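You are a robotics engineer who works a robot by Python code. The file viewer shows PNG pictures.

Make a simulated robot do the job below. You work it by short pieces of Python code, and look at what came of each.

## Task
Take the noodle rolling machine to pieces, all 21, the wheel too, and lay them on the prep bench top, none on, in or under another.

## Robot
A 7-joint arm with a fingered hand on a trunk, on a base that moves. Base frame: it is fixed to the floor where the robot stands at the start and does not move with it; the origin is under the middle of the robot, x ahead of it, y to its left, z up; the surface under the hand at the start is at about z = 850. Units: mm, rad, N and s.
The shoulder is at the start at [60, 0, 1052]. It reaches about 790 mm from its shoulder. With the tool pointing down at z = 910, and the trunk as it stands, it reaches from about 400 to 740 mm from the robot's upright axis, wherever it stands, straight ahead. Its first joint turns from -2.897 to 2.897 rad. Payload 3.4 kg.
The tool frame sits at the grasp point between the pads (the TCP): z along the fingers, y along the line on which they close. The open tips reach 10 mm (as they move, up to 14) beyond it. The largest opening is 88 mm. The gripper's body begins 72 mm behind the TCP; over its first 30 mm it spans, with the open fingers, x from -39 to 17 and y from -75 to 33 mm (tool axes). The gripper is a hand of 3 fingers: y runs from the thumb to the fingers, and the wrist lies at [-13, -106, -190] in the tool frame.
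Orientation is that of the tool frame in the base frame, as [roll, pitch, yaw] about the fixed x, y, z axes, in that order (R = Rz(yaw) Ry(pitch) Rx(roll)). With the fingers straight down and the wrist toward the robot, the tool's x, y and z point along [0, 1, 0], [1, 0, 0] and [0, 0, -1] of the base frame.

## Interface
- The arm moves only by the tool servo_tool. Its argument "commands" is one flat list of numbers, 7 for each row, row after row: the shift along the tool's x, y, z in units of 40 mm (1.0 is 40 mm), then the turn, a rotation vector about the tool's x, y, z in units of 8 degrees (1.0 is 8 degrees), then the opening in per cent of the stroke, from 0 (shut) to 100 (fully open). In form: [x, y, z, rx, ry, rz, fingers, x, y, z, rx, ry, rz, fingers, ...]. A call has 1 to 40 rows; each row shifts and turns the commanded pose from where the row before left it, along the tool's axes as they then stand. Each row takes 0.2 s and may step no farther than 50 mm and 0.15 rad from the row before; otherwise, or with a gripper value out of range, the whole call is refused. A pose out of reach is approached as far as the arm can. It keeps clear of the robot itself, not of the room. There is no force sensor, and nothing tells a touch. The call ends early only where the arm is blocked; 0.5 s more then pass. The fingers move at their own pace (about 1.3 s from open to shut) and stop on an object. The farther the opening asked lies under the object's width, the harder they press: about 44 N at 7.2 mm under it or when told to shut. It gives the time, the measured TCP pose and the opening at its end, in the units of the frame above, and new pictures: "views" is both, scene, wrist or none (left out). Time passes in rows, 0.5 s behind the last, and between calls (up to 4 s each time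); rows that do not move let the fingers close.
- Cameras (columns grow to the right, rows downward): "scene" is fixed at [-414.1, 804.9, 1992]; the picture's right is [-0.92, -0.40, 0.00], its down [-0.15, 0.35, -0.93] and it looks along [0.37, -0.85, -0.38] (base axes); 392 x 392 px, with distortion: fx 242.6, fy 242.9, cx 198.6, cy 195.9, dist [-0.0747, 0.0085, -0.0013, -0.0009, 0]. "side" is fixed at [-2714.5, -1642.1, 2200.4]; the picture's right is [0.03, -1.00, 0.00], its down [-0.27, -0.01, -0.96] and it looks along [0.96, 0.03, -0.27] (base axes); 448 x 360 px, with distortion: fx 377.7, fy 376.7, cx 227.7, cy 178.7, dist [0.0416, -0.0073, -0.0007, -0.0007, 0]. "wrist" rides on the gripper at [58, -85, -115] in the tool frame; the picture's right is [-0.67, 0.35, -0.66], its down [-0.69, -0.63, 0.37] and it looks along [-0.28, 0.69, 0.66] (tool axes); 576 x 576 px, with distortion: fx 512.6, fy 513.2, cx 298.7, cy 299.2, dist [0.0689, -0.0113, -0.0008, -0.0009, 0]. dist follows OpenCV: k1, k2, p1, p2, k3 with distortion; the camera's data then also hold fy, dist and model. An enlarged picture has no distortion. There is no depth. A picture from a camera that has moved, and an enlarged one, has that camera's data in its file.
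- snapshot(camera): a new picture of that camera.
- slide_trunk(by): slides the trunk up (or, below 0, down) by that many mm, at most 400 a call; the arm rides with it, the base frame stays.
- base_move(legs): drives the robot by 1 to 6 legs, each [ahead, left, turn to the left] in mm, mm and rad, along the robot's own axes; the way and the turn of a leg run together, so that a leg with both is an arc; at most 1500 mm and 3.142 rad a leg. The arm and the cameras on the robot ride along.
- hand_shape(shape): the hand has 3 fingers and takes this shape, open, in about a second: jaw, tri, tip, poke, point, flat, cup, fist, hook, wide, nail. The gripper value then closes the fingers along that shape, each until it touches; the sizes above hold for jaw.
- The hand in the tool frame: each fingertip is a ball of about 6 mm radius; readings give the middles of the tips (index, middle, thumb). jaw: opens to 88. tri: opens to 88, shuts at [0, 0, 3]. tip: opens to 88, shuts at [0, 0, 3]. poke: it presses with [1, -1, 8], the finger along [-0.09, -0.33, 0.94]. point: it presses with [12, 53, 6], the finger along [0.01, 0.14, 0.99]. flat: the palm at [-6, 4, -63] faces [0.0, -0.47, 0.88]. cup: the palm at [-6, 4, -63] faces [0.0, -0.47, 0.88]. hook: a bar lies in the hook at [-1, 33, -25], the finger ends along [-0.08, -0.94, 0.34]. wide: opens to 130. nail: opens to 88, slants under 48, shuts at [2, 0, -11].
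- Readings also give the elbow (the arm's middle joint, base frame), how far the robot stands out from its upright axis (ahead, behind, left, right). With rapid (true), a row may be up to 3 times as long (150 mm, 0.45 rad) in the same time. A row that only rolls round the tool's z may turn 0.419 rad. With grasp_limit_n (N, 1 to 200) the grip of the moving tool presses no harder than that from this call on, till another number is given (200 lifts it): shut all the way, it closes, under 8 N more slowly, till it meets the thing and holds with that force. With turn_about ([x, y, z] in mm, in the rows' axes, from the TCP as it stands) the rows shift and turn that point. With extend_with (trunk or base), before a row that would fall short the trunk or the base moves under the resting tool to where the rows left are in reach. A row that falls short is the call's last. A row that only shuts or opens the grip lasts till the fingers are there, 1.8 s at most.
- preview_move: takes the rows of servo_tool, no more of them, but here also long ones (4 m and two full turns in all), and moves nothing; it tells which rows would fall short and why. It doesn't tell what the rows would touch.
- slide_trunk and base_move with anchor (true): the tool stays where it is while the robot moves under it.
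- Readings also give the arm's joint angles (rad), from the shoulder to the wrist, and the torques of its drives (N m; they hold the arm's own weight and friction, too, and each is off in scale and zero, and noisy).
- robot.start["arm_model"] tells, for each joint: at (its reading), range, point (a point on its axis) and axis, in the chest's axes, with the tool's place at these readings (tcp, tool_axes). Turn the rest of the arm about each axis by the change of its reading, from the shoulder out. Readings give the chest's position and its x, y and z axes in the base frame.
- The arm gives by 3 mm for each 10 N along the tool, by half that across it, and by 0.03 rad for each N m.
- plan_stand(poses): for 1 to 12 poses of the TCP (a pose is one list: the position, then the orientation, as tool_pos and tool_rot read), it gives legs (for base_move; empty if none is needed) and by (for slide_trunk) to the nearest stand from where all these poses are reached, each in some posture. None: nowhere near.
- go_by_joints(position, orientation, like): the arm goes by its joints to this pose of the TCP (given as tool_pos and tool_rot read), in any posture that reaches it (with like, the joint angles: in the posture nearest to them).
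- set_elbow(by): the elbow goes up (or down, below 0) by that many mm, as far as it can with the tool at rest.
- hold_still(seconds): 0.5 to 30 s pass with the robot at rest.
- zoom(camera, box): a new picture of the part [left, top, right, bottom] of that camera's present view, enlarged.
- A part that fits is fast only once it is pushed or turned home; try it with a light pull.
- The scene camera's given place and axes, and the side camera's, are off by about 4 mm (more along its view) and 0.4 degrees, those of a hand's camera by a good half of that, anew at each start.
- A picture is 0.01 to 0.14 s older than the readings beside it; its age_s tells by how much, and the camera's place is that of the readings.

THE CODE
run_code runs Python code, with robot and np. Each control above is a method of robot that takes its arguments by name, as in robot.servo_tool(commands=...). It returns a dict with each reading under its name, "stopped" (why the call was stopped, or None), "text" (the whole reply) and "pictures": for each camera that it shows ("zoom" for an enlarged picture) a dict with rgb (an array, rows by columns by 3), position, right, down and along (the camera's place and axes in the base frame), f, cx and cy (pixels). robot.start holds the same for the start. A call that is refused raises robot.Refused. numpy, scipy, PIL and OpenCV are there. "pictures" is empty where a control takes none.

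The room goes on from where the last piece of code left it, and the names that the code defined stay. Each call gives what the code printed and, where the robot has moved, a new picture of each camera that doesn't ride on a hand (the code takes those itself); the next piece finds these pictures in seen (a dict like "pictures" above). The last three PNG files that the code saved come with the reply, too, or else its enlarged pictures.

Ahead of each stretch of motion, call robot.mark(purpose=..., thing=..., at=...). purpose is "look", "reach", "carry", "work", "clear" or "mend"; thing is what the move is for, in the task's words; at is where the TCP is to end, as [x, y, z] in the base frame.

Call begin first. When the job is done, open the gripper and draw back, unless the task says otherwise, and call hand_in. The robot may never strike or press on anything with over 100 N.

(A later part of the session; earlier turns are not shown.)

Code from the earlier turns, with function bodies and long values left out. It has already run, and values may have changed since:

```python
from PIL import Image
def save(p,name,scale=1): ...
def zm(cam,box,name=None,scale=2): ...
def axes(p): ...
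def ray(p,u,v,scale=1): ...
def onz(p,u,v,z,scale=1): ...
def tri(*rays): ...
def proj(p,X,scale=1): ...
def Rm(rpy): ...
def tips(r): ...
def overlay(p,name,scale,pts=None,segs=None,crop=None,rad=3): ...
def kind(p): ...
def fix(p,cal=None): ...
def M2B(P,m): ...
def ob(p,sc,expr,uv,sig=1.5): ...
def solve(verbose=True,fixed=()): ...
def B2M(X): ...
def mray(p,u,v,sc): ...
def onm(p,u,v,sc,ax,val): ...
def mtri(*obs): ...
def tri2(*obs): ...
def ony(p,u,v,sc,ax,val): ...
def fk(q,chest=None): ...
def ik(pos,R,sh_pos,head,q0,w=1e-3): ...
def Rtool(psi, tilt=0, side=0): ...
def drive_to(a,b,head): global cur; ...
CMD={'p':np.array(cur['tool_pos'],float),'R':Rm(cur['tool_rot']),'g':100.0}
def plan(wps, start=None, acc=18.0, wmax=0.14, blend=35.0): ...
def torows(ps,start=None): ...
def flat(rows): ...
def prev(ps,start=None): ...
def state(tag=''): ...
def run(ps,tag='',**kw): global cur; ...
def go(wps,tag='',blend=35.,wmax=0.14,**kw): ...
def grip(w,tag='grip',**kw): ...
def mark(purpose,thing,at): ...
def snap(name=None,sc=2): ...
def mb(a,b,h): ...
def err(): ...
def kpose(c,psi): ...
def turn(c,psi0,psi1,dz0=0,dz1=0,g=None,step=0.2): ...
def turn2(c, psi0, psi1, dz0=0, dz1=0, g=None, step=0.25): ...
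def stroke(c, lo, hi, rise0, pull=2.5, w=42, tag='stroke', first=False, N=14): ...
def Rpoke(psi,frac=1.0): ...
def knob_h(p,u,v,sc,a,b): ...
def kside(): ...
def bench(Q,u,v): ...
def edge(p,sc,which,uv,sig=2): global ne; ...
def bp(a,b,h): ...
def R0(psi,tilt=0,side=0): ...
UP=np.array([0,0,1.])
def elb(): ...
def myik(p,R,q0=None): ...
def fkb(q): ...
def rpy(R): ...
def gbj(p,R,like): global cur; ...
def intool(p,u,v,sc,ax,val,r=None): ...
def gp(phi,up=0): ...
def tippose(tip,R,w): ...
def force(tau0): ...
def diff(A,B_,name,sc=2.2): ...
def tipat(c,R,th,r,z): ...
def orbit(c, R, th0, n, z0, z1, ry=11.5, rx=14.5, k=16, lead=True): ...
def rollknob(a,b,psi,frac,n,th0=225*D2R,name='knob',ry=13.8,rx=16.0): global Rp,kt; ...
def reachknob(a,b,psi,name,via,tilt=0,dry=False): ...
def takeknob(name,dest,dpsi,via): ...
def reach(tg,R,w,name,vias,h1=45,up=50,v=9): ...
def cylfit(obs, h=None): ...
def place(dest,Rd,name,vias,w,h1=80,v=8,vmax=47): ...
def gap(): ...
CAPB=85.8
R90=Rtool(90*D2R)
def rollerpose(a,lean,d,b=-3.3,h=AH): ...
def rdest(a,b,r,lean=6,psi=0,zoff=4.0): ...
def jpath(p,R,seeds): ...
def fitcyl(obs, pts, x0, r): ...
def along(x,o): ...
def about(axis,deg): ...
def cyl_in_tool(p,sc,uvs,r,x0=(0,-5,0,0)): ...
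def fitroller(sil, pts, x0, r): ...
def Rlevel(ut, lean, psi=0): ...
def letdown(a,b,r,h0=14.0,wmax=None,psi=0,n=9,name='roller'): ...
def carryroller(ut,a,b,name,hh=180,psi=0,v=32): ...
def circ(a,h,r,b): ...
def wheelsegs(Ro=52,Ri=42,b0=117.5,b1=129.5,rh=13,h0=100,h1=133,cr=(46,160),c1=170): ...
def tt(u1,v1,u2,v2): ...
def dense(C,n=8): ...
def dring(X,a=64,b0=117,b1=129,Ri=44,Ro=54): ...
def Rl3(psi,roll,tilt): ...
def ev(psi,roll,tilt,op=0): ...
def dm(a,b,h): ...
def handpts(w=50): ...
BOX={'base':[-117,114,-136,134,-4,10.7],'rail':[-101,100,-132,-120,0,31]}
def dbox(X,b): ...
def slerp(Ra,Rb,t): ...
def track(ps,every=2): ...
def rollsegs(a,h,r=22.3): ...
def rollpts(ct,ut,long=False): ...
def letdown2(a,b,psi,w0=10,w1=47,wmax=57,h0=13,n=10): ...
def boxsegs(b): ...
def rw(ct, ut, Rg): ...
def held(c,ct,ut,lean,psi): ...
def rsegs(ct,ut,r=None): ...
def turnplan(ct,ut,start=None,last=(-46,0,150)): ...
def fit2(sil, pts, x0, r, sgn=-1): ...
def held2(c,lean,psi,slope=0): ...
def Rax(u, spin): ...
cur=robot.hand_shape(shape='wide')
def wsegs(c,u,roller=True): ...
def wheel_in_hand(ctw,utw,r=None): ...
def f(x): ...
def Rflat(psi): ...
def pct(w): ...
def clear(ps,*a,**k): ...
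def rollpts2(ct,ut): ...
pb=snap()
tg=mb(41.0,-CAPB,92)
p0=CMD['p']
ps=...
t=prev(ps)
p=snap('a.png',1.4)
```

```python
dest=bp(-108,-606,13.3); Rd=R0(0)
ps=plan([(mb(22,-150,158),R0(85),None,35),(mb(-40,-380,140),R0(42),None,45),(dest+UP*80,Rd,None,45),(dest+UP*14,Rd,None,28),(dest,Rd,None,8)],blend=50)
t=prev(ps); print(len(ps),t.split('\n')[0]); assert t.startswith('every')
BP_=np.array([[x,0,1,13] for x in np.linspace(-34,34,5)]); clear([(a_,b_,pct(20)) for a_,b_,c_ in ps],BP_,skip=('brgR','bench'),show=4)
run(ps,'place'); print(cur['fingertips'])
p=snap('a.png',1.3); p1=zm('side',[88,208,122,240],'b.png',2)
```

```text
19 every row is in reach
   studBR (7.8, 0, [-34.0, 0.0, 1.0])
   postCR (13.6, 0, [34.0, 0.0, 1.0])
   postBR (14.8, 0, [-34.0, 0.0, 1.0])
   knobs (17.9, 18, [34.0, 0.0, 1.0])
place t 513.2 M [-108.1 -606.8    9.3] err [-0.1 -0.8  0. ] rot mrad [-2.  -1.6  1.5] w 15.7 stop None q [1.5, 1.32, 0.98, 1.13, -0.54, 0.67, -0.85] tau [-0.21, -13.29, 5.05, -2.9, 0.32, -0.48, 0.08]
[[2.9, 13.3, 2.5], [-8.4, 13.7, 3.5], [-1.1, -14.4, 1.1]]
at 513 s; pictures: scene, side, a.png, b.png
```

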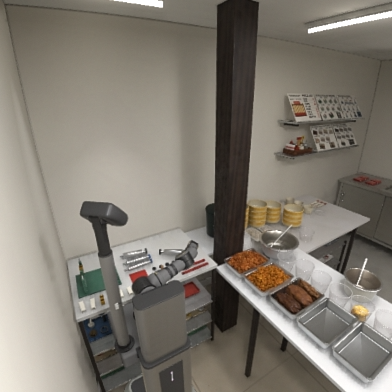

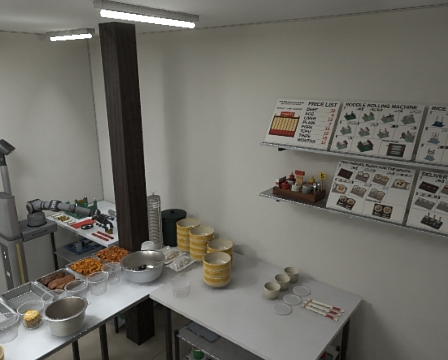

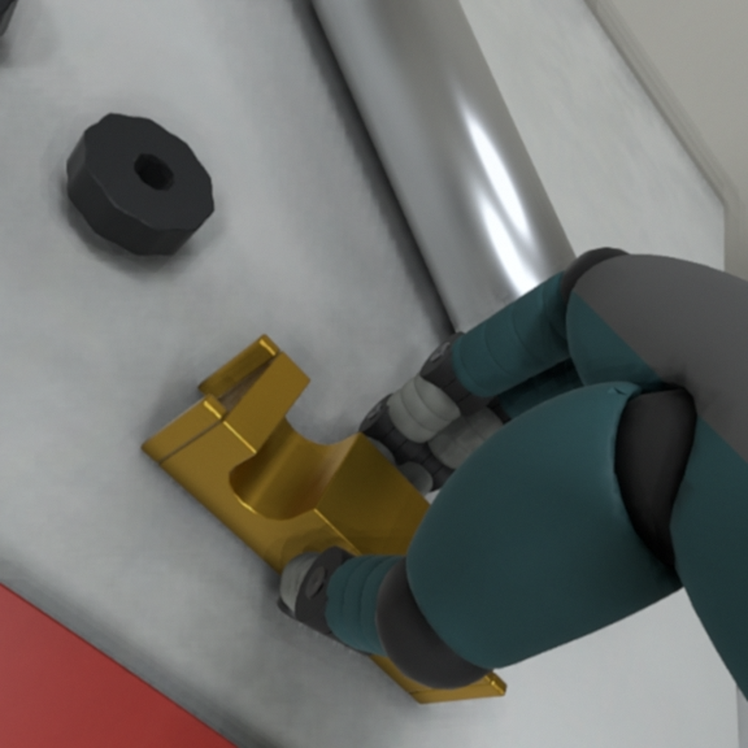

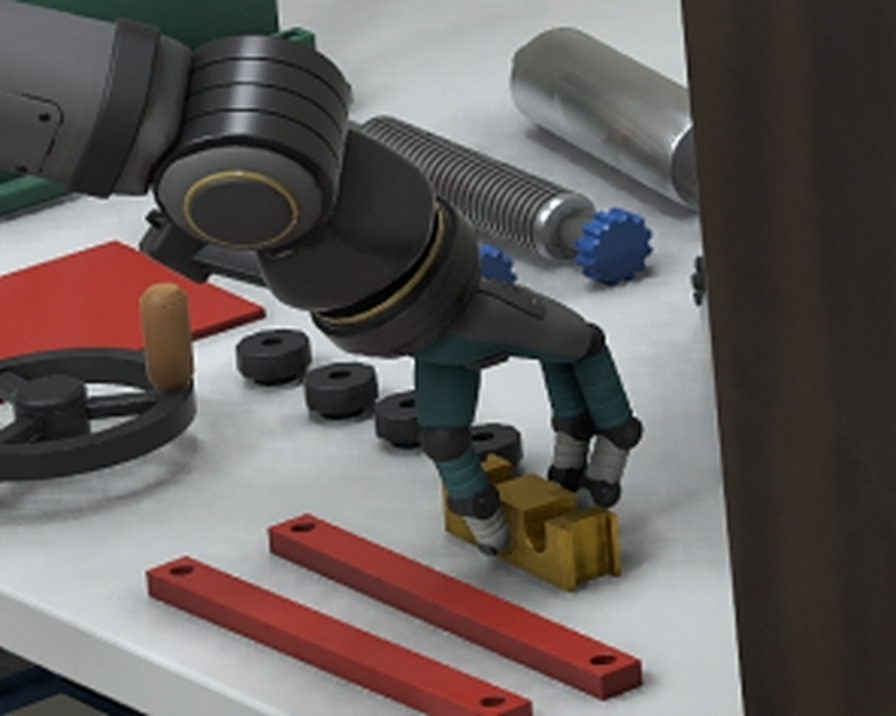

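```python
BOX.pop('brgR',None); BOX['brg3']=[-121,-95,-651,-561,-4,23]
RB=Rl3(90,20,0); tg=mb(40.6,CAPB,92)
st=dict(CMD); st['g']=pct(34); p0=CMD['p']
ps=plan([(p0+UP*50,None,None,35),(mb(-50,-400,150),Rl3(38,4,0),36,47),(mb(0,-110,190),Rl3(78,14,0),36,47),(tg+dm(-12,-8,72),RB,36,47),(tg+dm(-2,0,16),RB,36,20),(tg,RB,36,8)],start=st,blend=45)
t=prev(ps); print(len(ps),t.split('\n')[0]); track(ps,4); clear(ps[2:],skip=('brgL',),show=5); assert t.startswith('every')
mark('clear','back-right bearing block',p0+UP*50); grip(34,'open')
mark('reach','back-left bearing block',tg); run(ps,'reach')
p=snap('a.png',1.4); p1=zm('scene',[70,250,106,286],'b.png',2)
```

```text
24 every row is in reach
0 [-108. -606.   18.] wrist [-214. -619.  208.] 556 [1.51, 1.31, 0.98, 1.13, -0.54, 0.68, -0.85] 0
4 [ -79. -503.  105.] wrist [-182. -549.  291.] 526 [1.55, 1.12, 1.16, 1.39, -0.5, 0.78, -0.92] 0
8 [ -39. -336.  159.] wrist [-122. -420.  342.] 507 [1.42, 1.05, 1.35, 1.56, -0.49, 0.86, -1.03] 0
12 [  -8. -158.  183.] wrist [ -70. -261.  365.] 513 [1.07, 1.03, 1.41, 1.57, -0.54, 0.85, -1.08] 0
16 [ 20.  20. 172.] wrist [-34. -86. 355.] 553 [0.52, 1.08, 1.29, 1.32, -0.66, 0.8, -1.05] 0
20 [ 37.  85. 117.] wrist [-16. -21. 300.] 580 [0.26, 1.22, 1.19, 1.11, -0.73, 0.75, -1.09] 0
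23 [41. 86. 92.] wrist [-12. -20. 275.] 582 [0.24, 1.27, 1.17, 1.09, -0.74, 0.72, -1.11] 0
   wallL (11.8, 21, [5.0, 24.0, 3.0])
   postCL (20.2, 21, [7.0, 29.0, -41.0])
   postBL (28.5, 21, [-9.0, 24.0, 3.0])
   brg3 (37.6, 0, [0.0, -23.0, 2.0])
   studBL (41.3, 21, [-9.0, 24.0, 3.0])
open t 514.5 M [-108.4 -607.2    8.8] err [-0.4 -1.2 -0.5] rot mrad [-2.  -1.6  1.5] w 33.6 stop None q [1.5, 1.32, 0.98, 1.12, -0.54, 0.67, -0.85] tau [-0.18, -12.74, 4.42, -3.07, 0.21, -0.3, 0.07]
reach t 520.6 M [40.8 85.5 91.8] err [ 0.2 -0.3 -0.2] rot mrad [-1.5 -3.9  0.1] w 35.4 stop None q [0.25, 1.26, 1.16, 1.11, -0.74, 0.71, -1.11] tau [0.34, -12.99, 4.93, -2.51, 0.21, -0.48, 0.06]
at 521 s; pictures: scene, side, a.png, b.png
```

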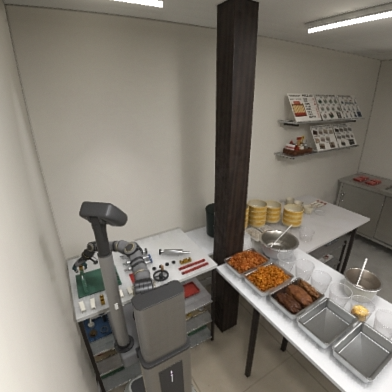

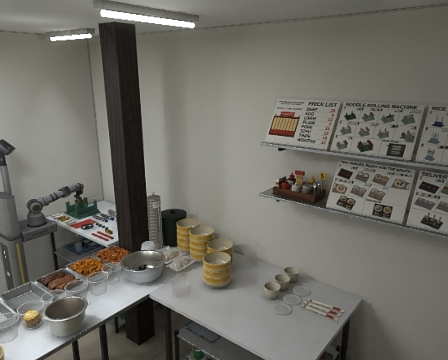

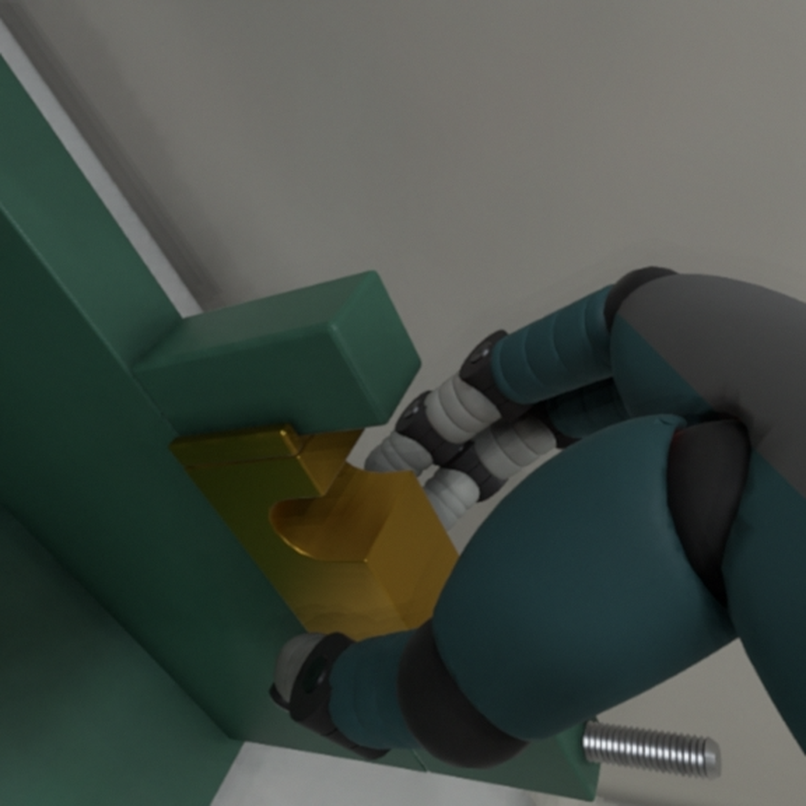

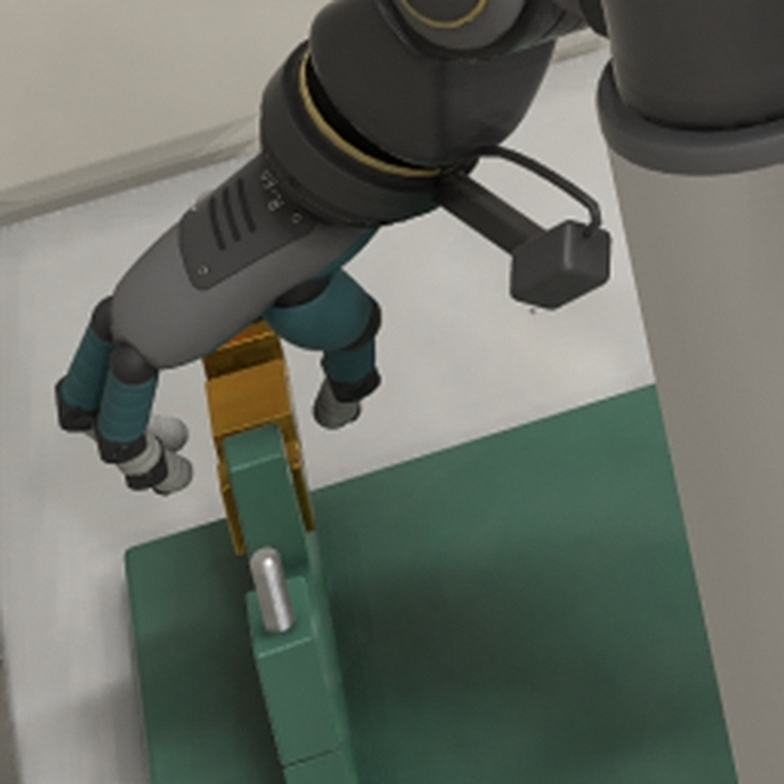

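```python
grip(0,'pinch',grasp_limit_n=22); print(cur['fingertips'],gap())
mark('carry','back-left bearing block',bp(-106,-718,14))
go([(CMD['p']+UP*56,None,None,11)],'lift'); print(cur['fingertips'],gap())
p=snap('a.png',1.4); p1=zm('side',[64,180,94,206],'b.png',2); p2=zm('scene',[70,246,106,282],'c.png',2)
```

```text
pinch t 522.2 M [41.1 85.5 91.9] err [ 0.5 -0.3 -0.1] rot mrad [-1.5 -3.9  0.1] w 15.9 stop None q [0.25, 1.26, 1.16, 1.1, -0.74, 0.71, -1.11] tau [-0.68, -12.64, 4.75, -2.28, 0.24, -0.27, 0.08]
[[7.0, 13.0, 3.2], [-8.8, 13.9, 2.8], [0.7, -16.2, 2.1]] 29.65
lift t 524.0 M [ 41.9  86.2 148.9] err [1.3 0.4 0.9] rot mrad [-0.6 -2.9  0.5] w 15.4 stop None q [0.24, 1.19, 1.23, 1.06, -0.73, 0.83, -1.08] tau [-0.1, -14.35, 5.87, -3.38, 0.34, -0.78, 0.06]
[[6.0, 12.5, 3.2], [-9.8, 13.2, 2.8], [0.7, -17.3, 2.7]] 30.15
at 524 s; pictures: scene, side, a.png, b.png, c.png
```

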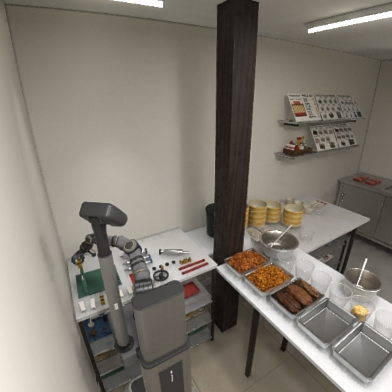

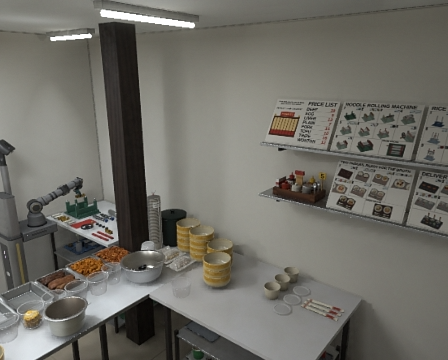

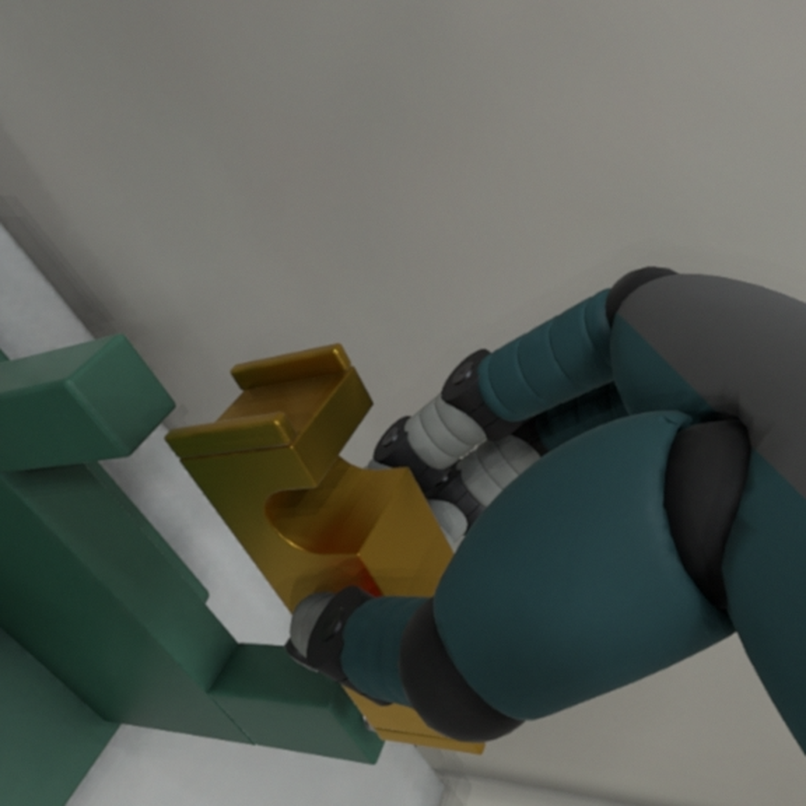

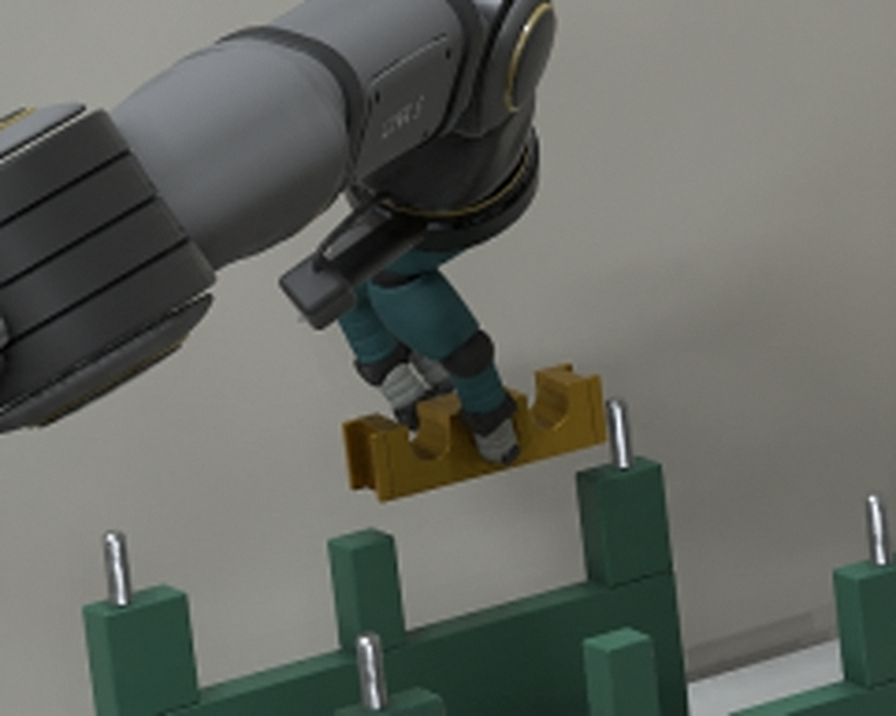

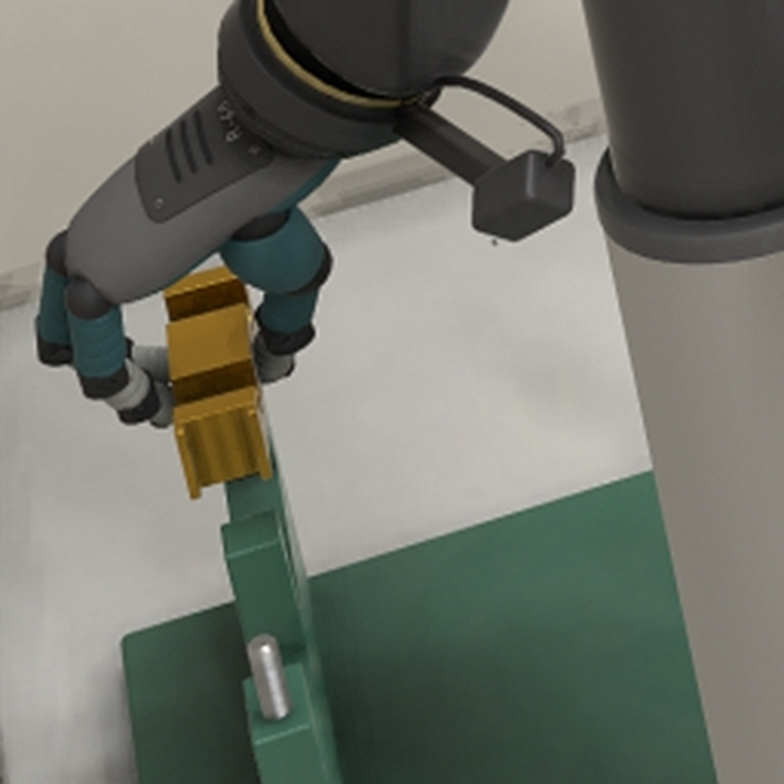

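```python
Ry=lambda d: about([0,0,1],d)@RB
dest=bp(-108,-720,13.2); Rd=Ry(-100)
ps=plan([(mb(25,25,182),Ry(-3),None,35),(mb(5,-170,180),Ry(-22),None,47),(mb(-60,-500,140),Ry(-72),None,47),(dest+UP*75,Rd,None,45),(dest+UP*14,Rd,None,28),(dest,Rd,None,8)],blend=50)
t=prev(ps); print(len(ps),t.split('\n')[0]); track(ps,5); assert t.startswith('every')
BP_=np.array([[*(RB.T@dm(x,0,-1)),13] for x in np.linspace(-34,34,5)]); clear([(a_,b_,pct(20)) for a_,b_,c_ in ps],BP_,skip=('brgL','bench'),show=5)
run(ps,'place'); print(cur['fingertips'])
p=snap('a.png',1.3); p1=zm('side',[88,208,122,240],'b.png',2); p2=zm('scene',[172,236,217,281],'c.png',2)
```

```text
25 every row is in reach
0 [ 39.  79. 152.] wrist [-15. -27. 335.] 581 [0.29, 1.17, 1.23, 1.11, -0.72, 0.82, -1.07] 0
5 [  12. -102.  181.] wrist [ -67. -190.  364.] 510 [0.91, 0.95, 1.35, 1.59, -0.64, 0.71, -1.0] 0
10 [ -25. -325.  161.] wrist [-138. -361.  344.] 468 [1.44, 0.84, 1.32, 1.78, -0.62, 0.54, -0.9] 0
15 [ -69. -542.  129.] wrist [-184. -514.  312.] 502 [1.53, 0.88, 1.03, 1.54, -0.65, 0.47, -0.76] 0
20 [-108. -719.   65.] wrist [-203. -649.  248.] 583 [1.36, 1.26, 0.82, 0.85, -0.68, 0.56, -0.74] 0
24 [-108. -720.    9.] wrist [-203. -650.  192.] 587 [1.33, 1.38, 0.8, 0.8, -0.69, 0.49, -0.77] 0
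   studBL (7.7, 0, [-32.0, -0.0, 13.0])
   postCL (18.1, 0, [32.0, 0.0, -11.0])
   postBL (19.1, 0, [-32.0, -0.0, 13.0])
   bars (19.5, 24, [1.0, -22.0, -11.0])
   brg3 (22.5, 22, [32.0, 0.0, -11.0])
place t 530.3 M [-109.2 -718.    10.7] err [-1.2  2.   1.5] rot mrad [-2.5 -3.   1.3] w 15.6 stop None q [1.33, 1.36, 0.78, 0.83, -0.67, 0.47, -0.77] tau [0.15, -16.57, 3.67, -4.74, 0.04, -0.9, 0.09]
[[3.2, 14.0, 3.1], [-9.5, 14.2, 3.5], [-1.1, -16.0, 2.5]]
at 530 s; pictures: scene, side, a.png, b.png, c.png
```

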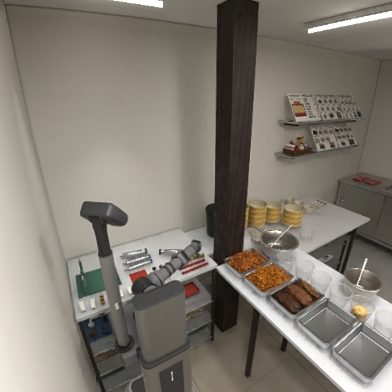

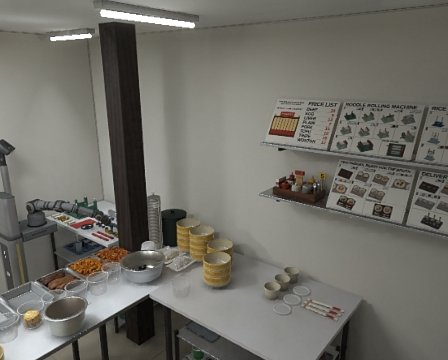

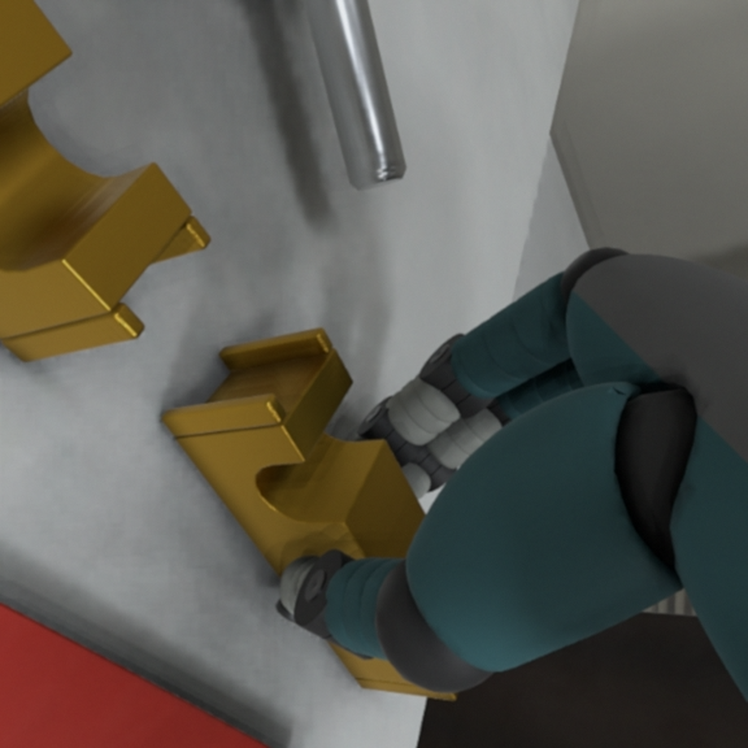

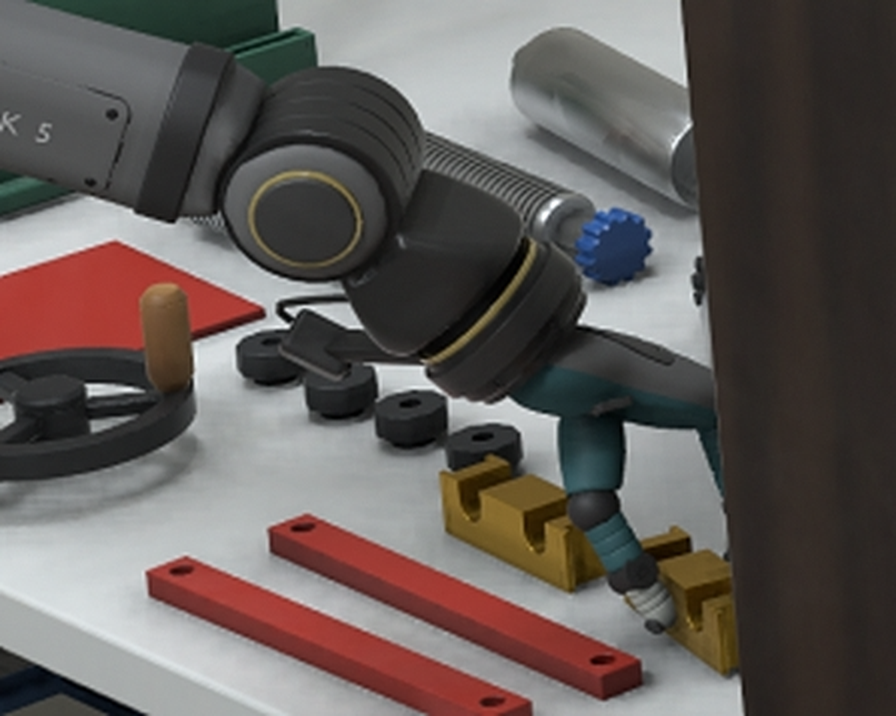

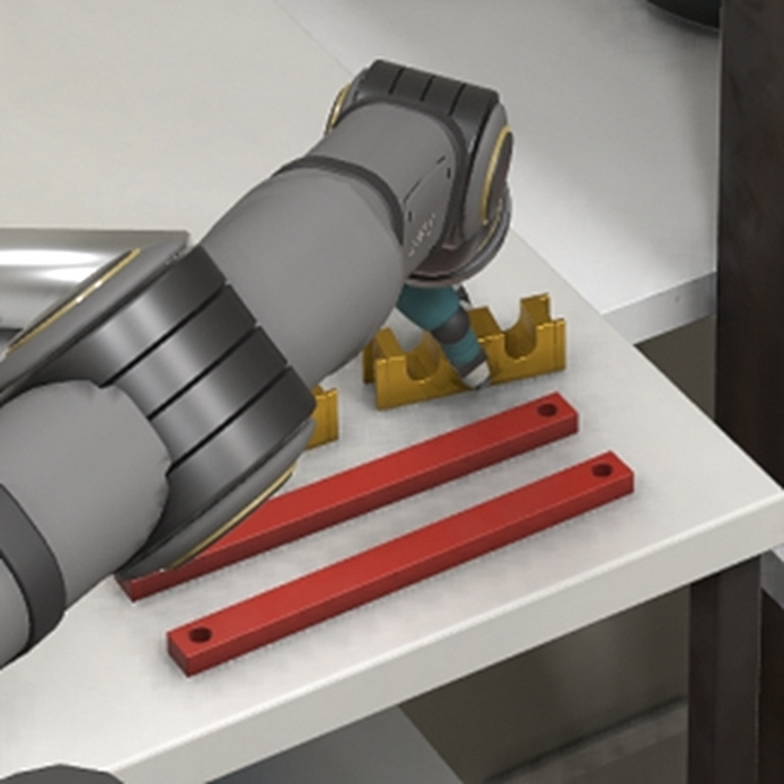

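```python
endp=mb(-170,-560,260)
st=dict(CMD); st['g']=pct(34); p0=CMD['p']
ps=plan([(p0+UP*50,None,None,30),(mb(-130,-660,160),None,70,47),(endp,None,88,47)],start=st,blend=40)
t=prev(ps); print(len(ps),t.split('\n')[0]); track(ps,4); assert t.startswith('every')
mark('clear','back-left bearing block',endp); grip(34,'open'); run(ps,'back')
p1=zm('side',[50,190,122,248],'a.png',2.3); p2=zm('scene',[66,222,216,322],'b.png',2.6); p3=zm('scene',[150,228,215,293],'c.png',2.2)
```

```text
10 every row is in reach
0 [-108. -720.   17.] wrist [-203. -650.  200.] 586 [1.33, 1.35, 0.78, 0.82, -0.67, 0.49, -0.76] 0
4 [-127. -668.  145.] wrist [-222. -598.  328.] 536 [1.49, 0.89, 0.82, 1.28, -0.62, 0.52, -0.58] 0
8 [-168. -566.  254.] wrist [-263. -495.  437.] 464 [1.89, 0.39, 1.16, 1.71, -0.36, 0.57, -0.57] 0
9 [-170. -560.  260.] wrist [-265. -490.  443.] 461 [1.93, 0.36, 1.2, 1.73, -0.33, 0.57, -0.58] 0
open t 531.7 M [-109.1 -718.    10.7] err [-1.1  2.   1.5] rot mrad [-2.5 -3.   1.3] w 33.3 stop None q [1.33, 1.36, 0.78, 0.82, -0.67, 0.47, -0.77] tau [-0.2, -14.42, 3.26, -3.91, 0.04, -0.46, 0.06]
back t 535.1 M [-170.4 -559.1  261.3] err [-0.4  0.9  1.3] rot mrad [-2.5 -3.   1.3] w 89.2 stop None q [1.96, 0.39, 1.24, 1.73, -0.38, 0.58, -0.54] tau [-0.58, -4.73, 2.07, -5.27, -0.07, -0.59, 0.07]
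at 535 s; pictures: scene, side, a.png, b.png, c.png
```

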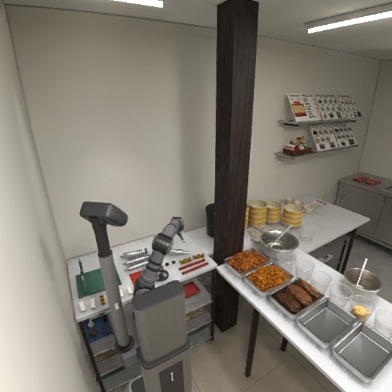

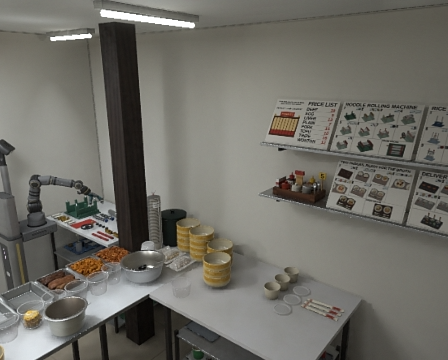

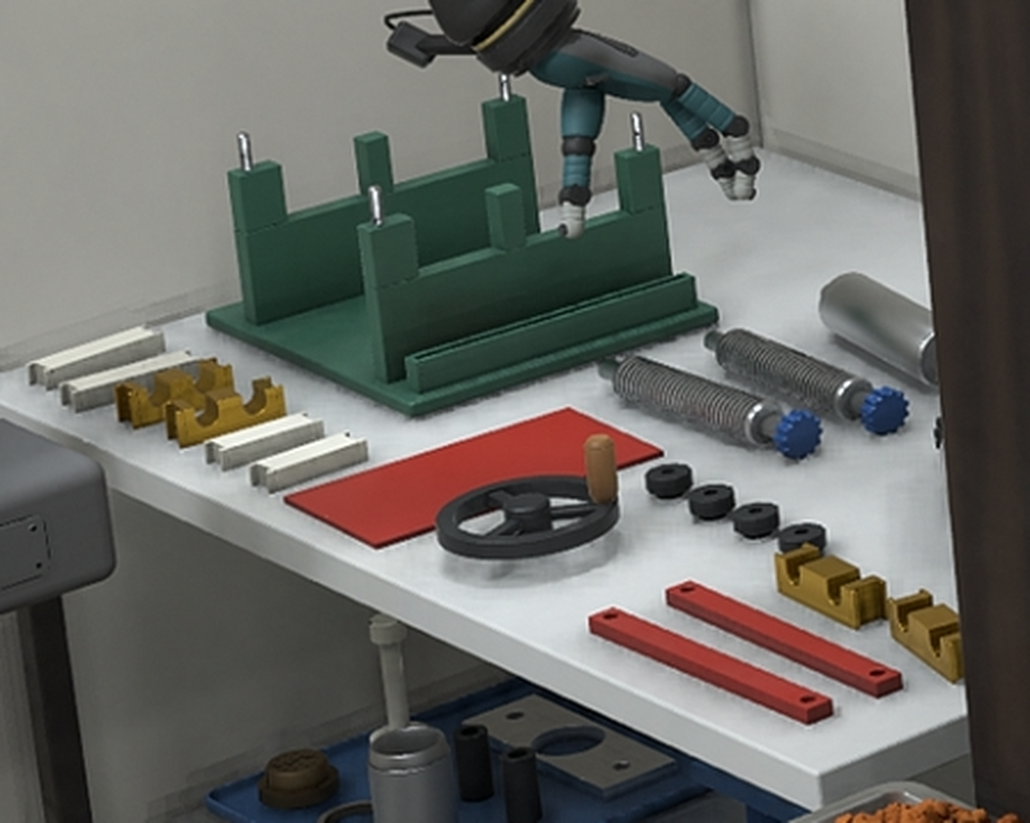

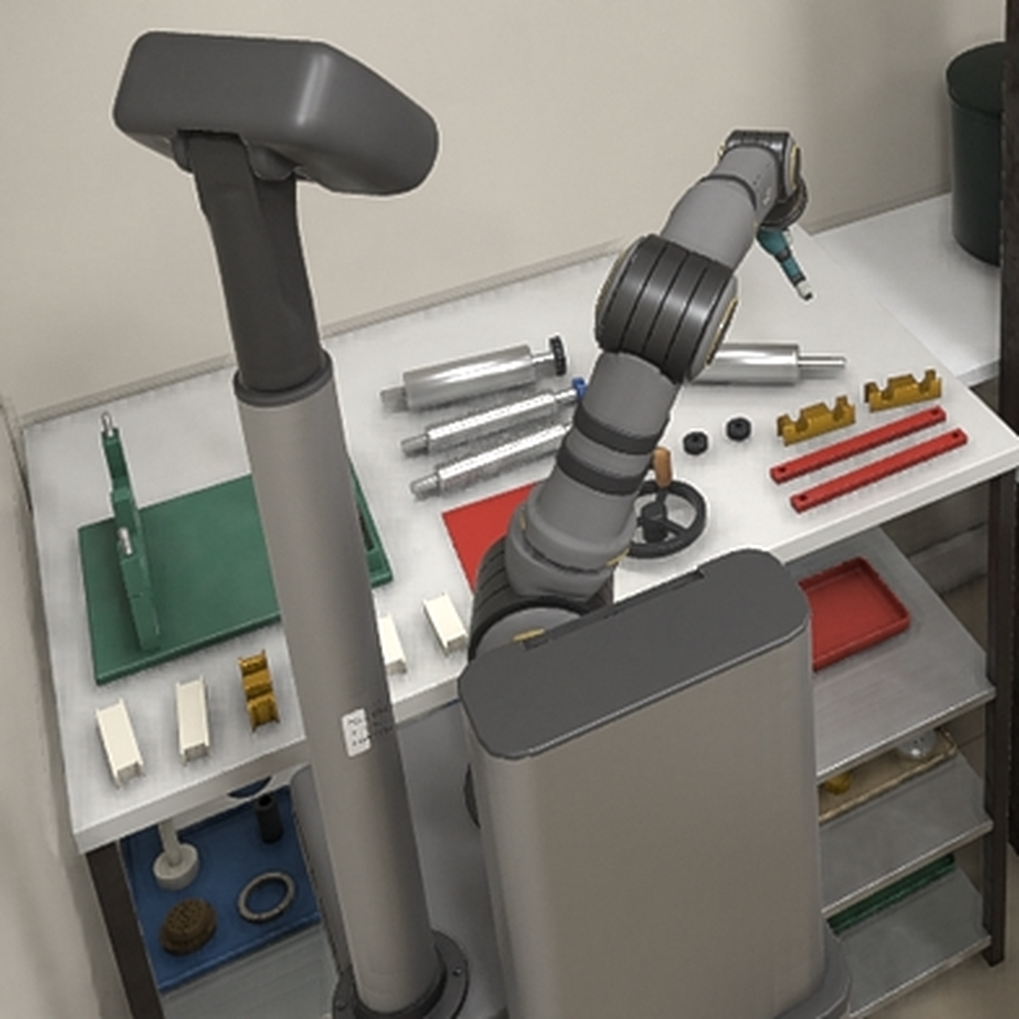

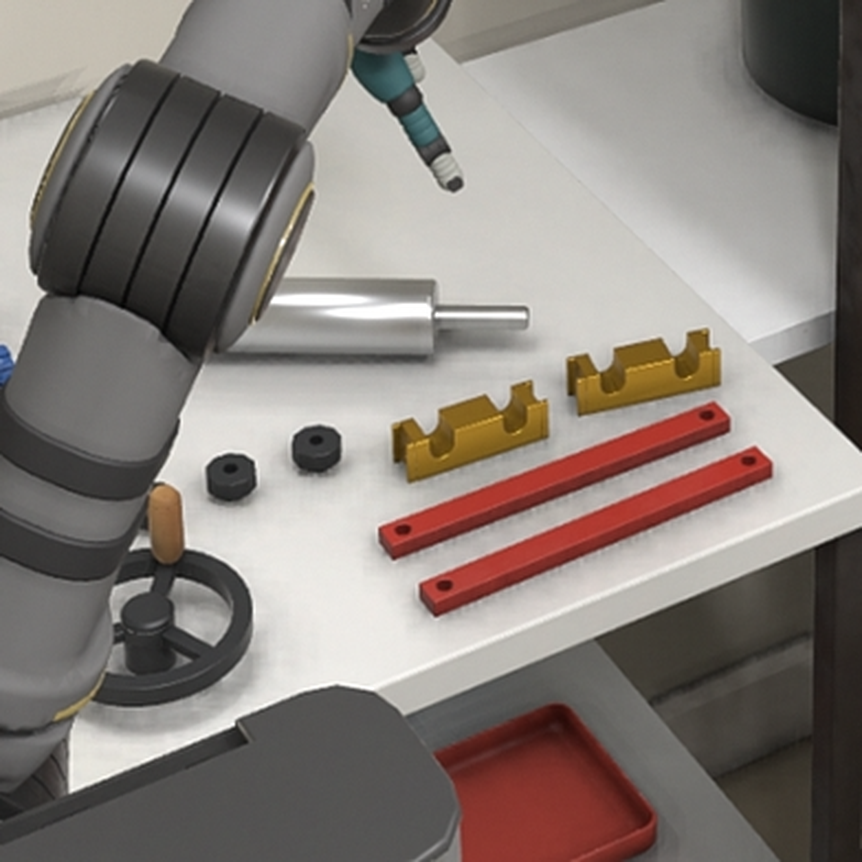

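```python
pz=zm('side',[68,212,102,236],'a.png',2.2)
for nm,uv,h in (('guard corner',(376,545),-4),('guard corner',(662,455),-4),('hub top',(528,500),27.5)): print(nm,onm(p1,uv[0],uv[1],2.3,2,h))
p4=zm('scene',[150,228,215,293],None); diff(p3,p4,'b.png',1.8)
s0=robot.start['pictures']; im=[]
for c in ('scene','side'):
    A=s0[c]['rgb']; B_=robot.snapshot(camera=c)['pictures'][c]['rgb']
    im.append(np.array(Image.fromarray(np.dstack([A[...,1],B_[...,1],B_[...,1]]).astype(np.uint8)).resize((int(A.shape[1]*720/A.shape[0]),720))))
Image.fromarray(np.hstack(im)).save('c.png')
```

```text
guard corner [-236.3 -304.2   -4. ]
guard corner [ -40.  -311.1   -4. ]
hub top [-174.9 -382.6   27.5]
at 535 s; pictures: a.png, b.png, c.png
```

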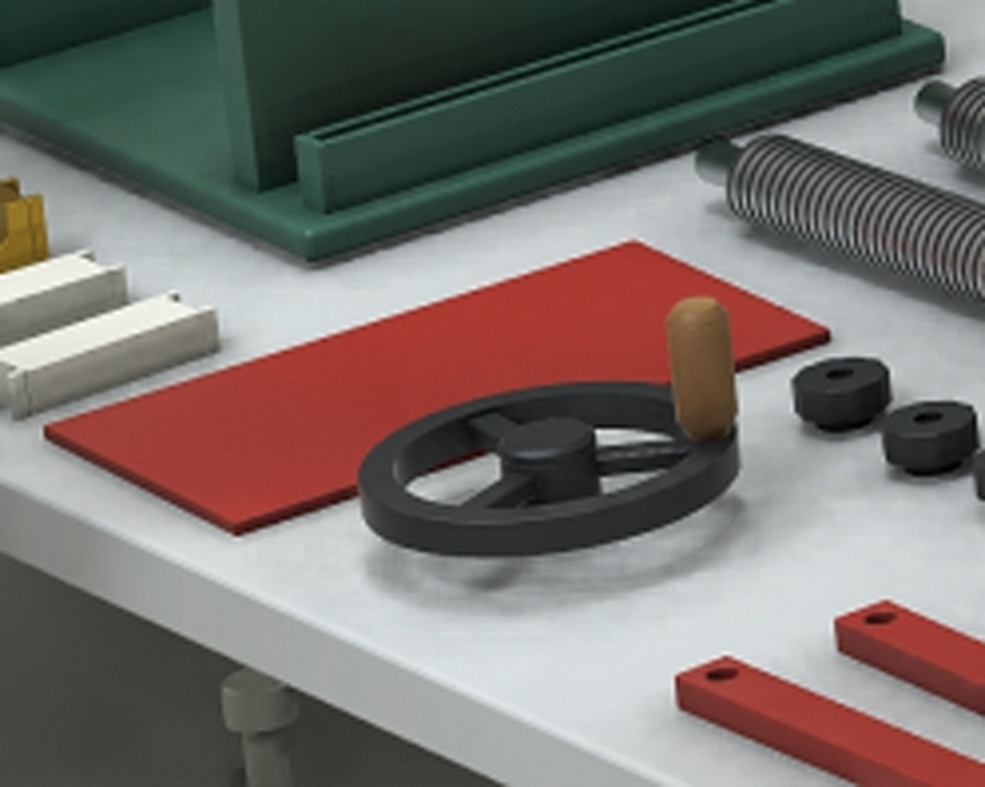

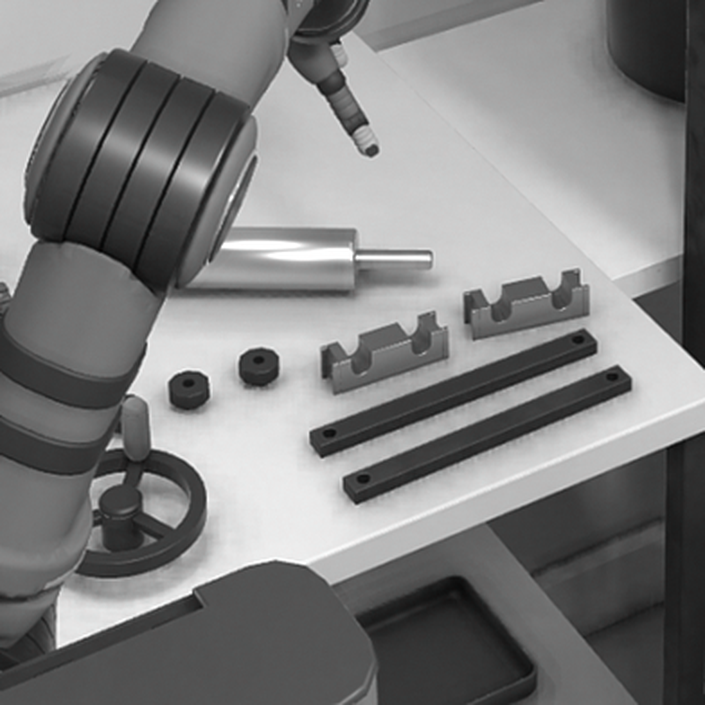

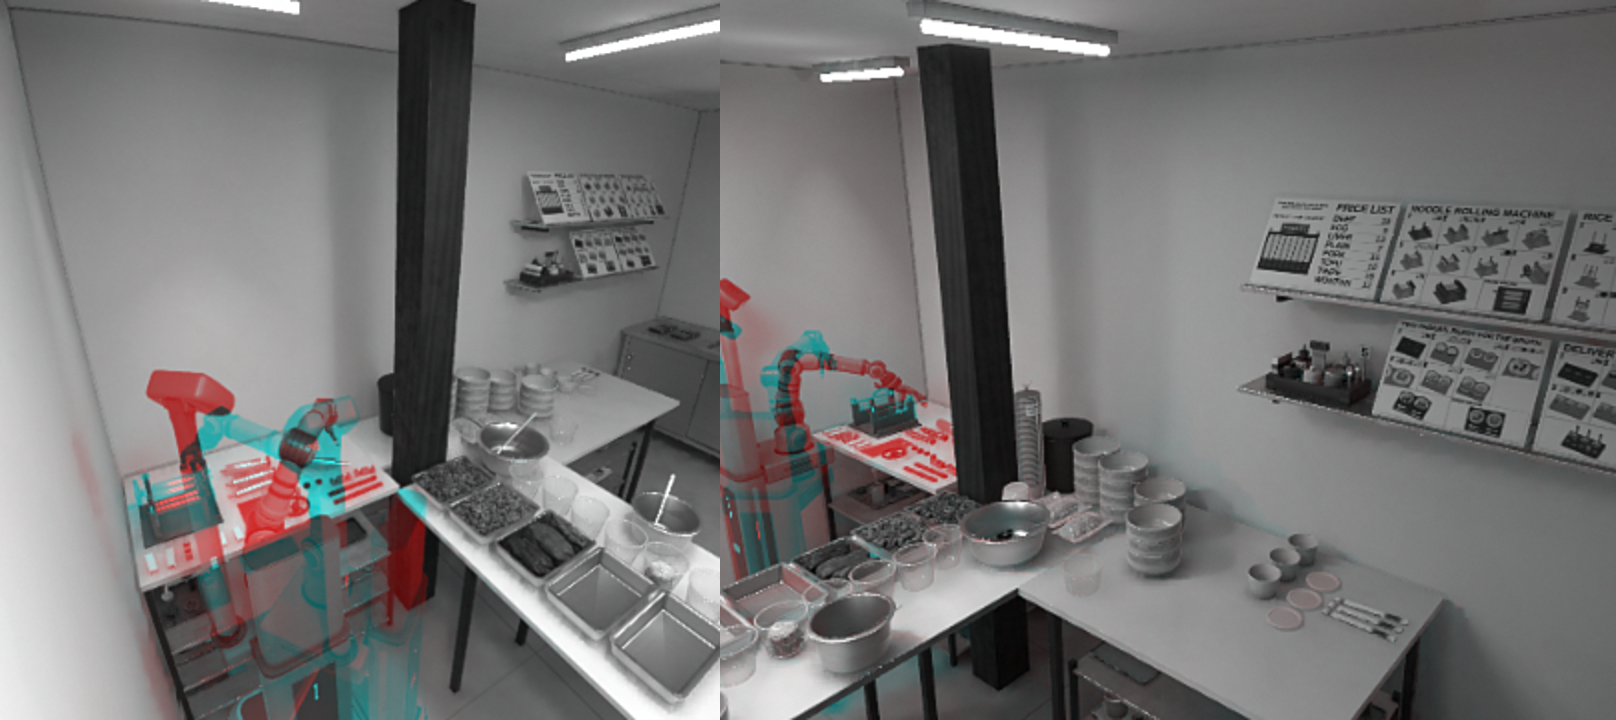

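Request:
hand_in()

```text
Handed in.
```

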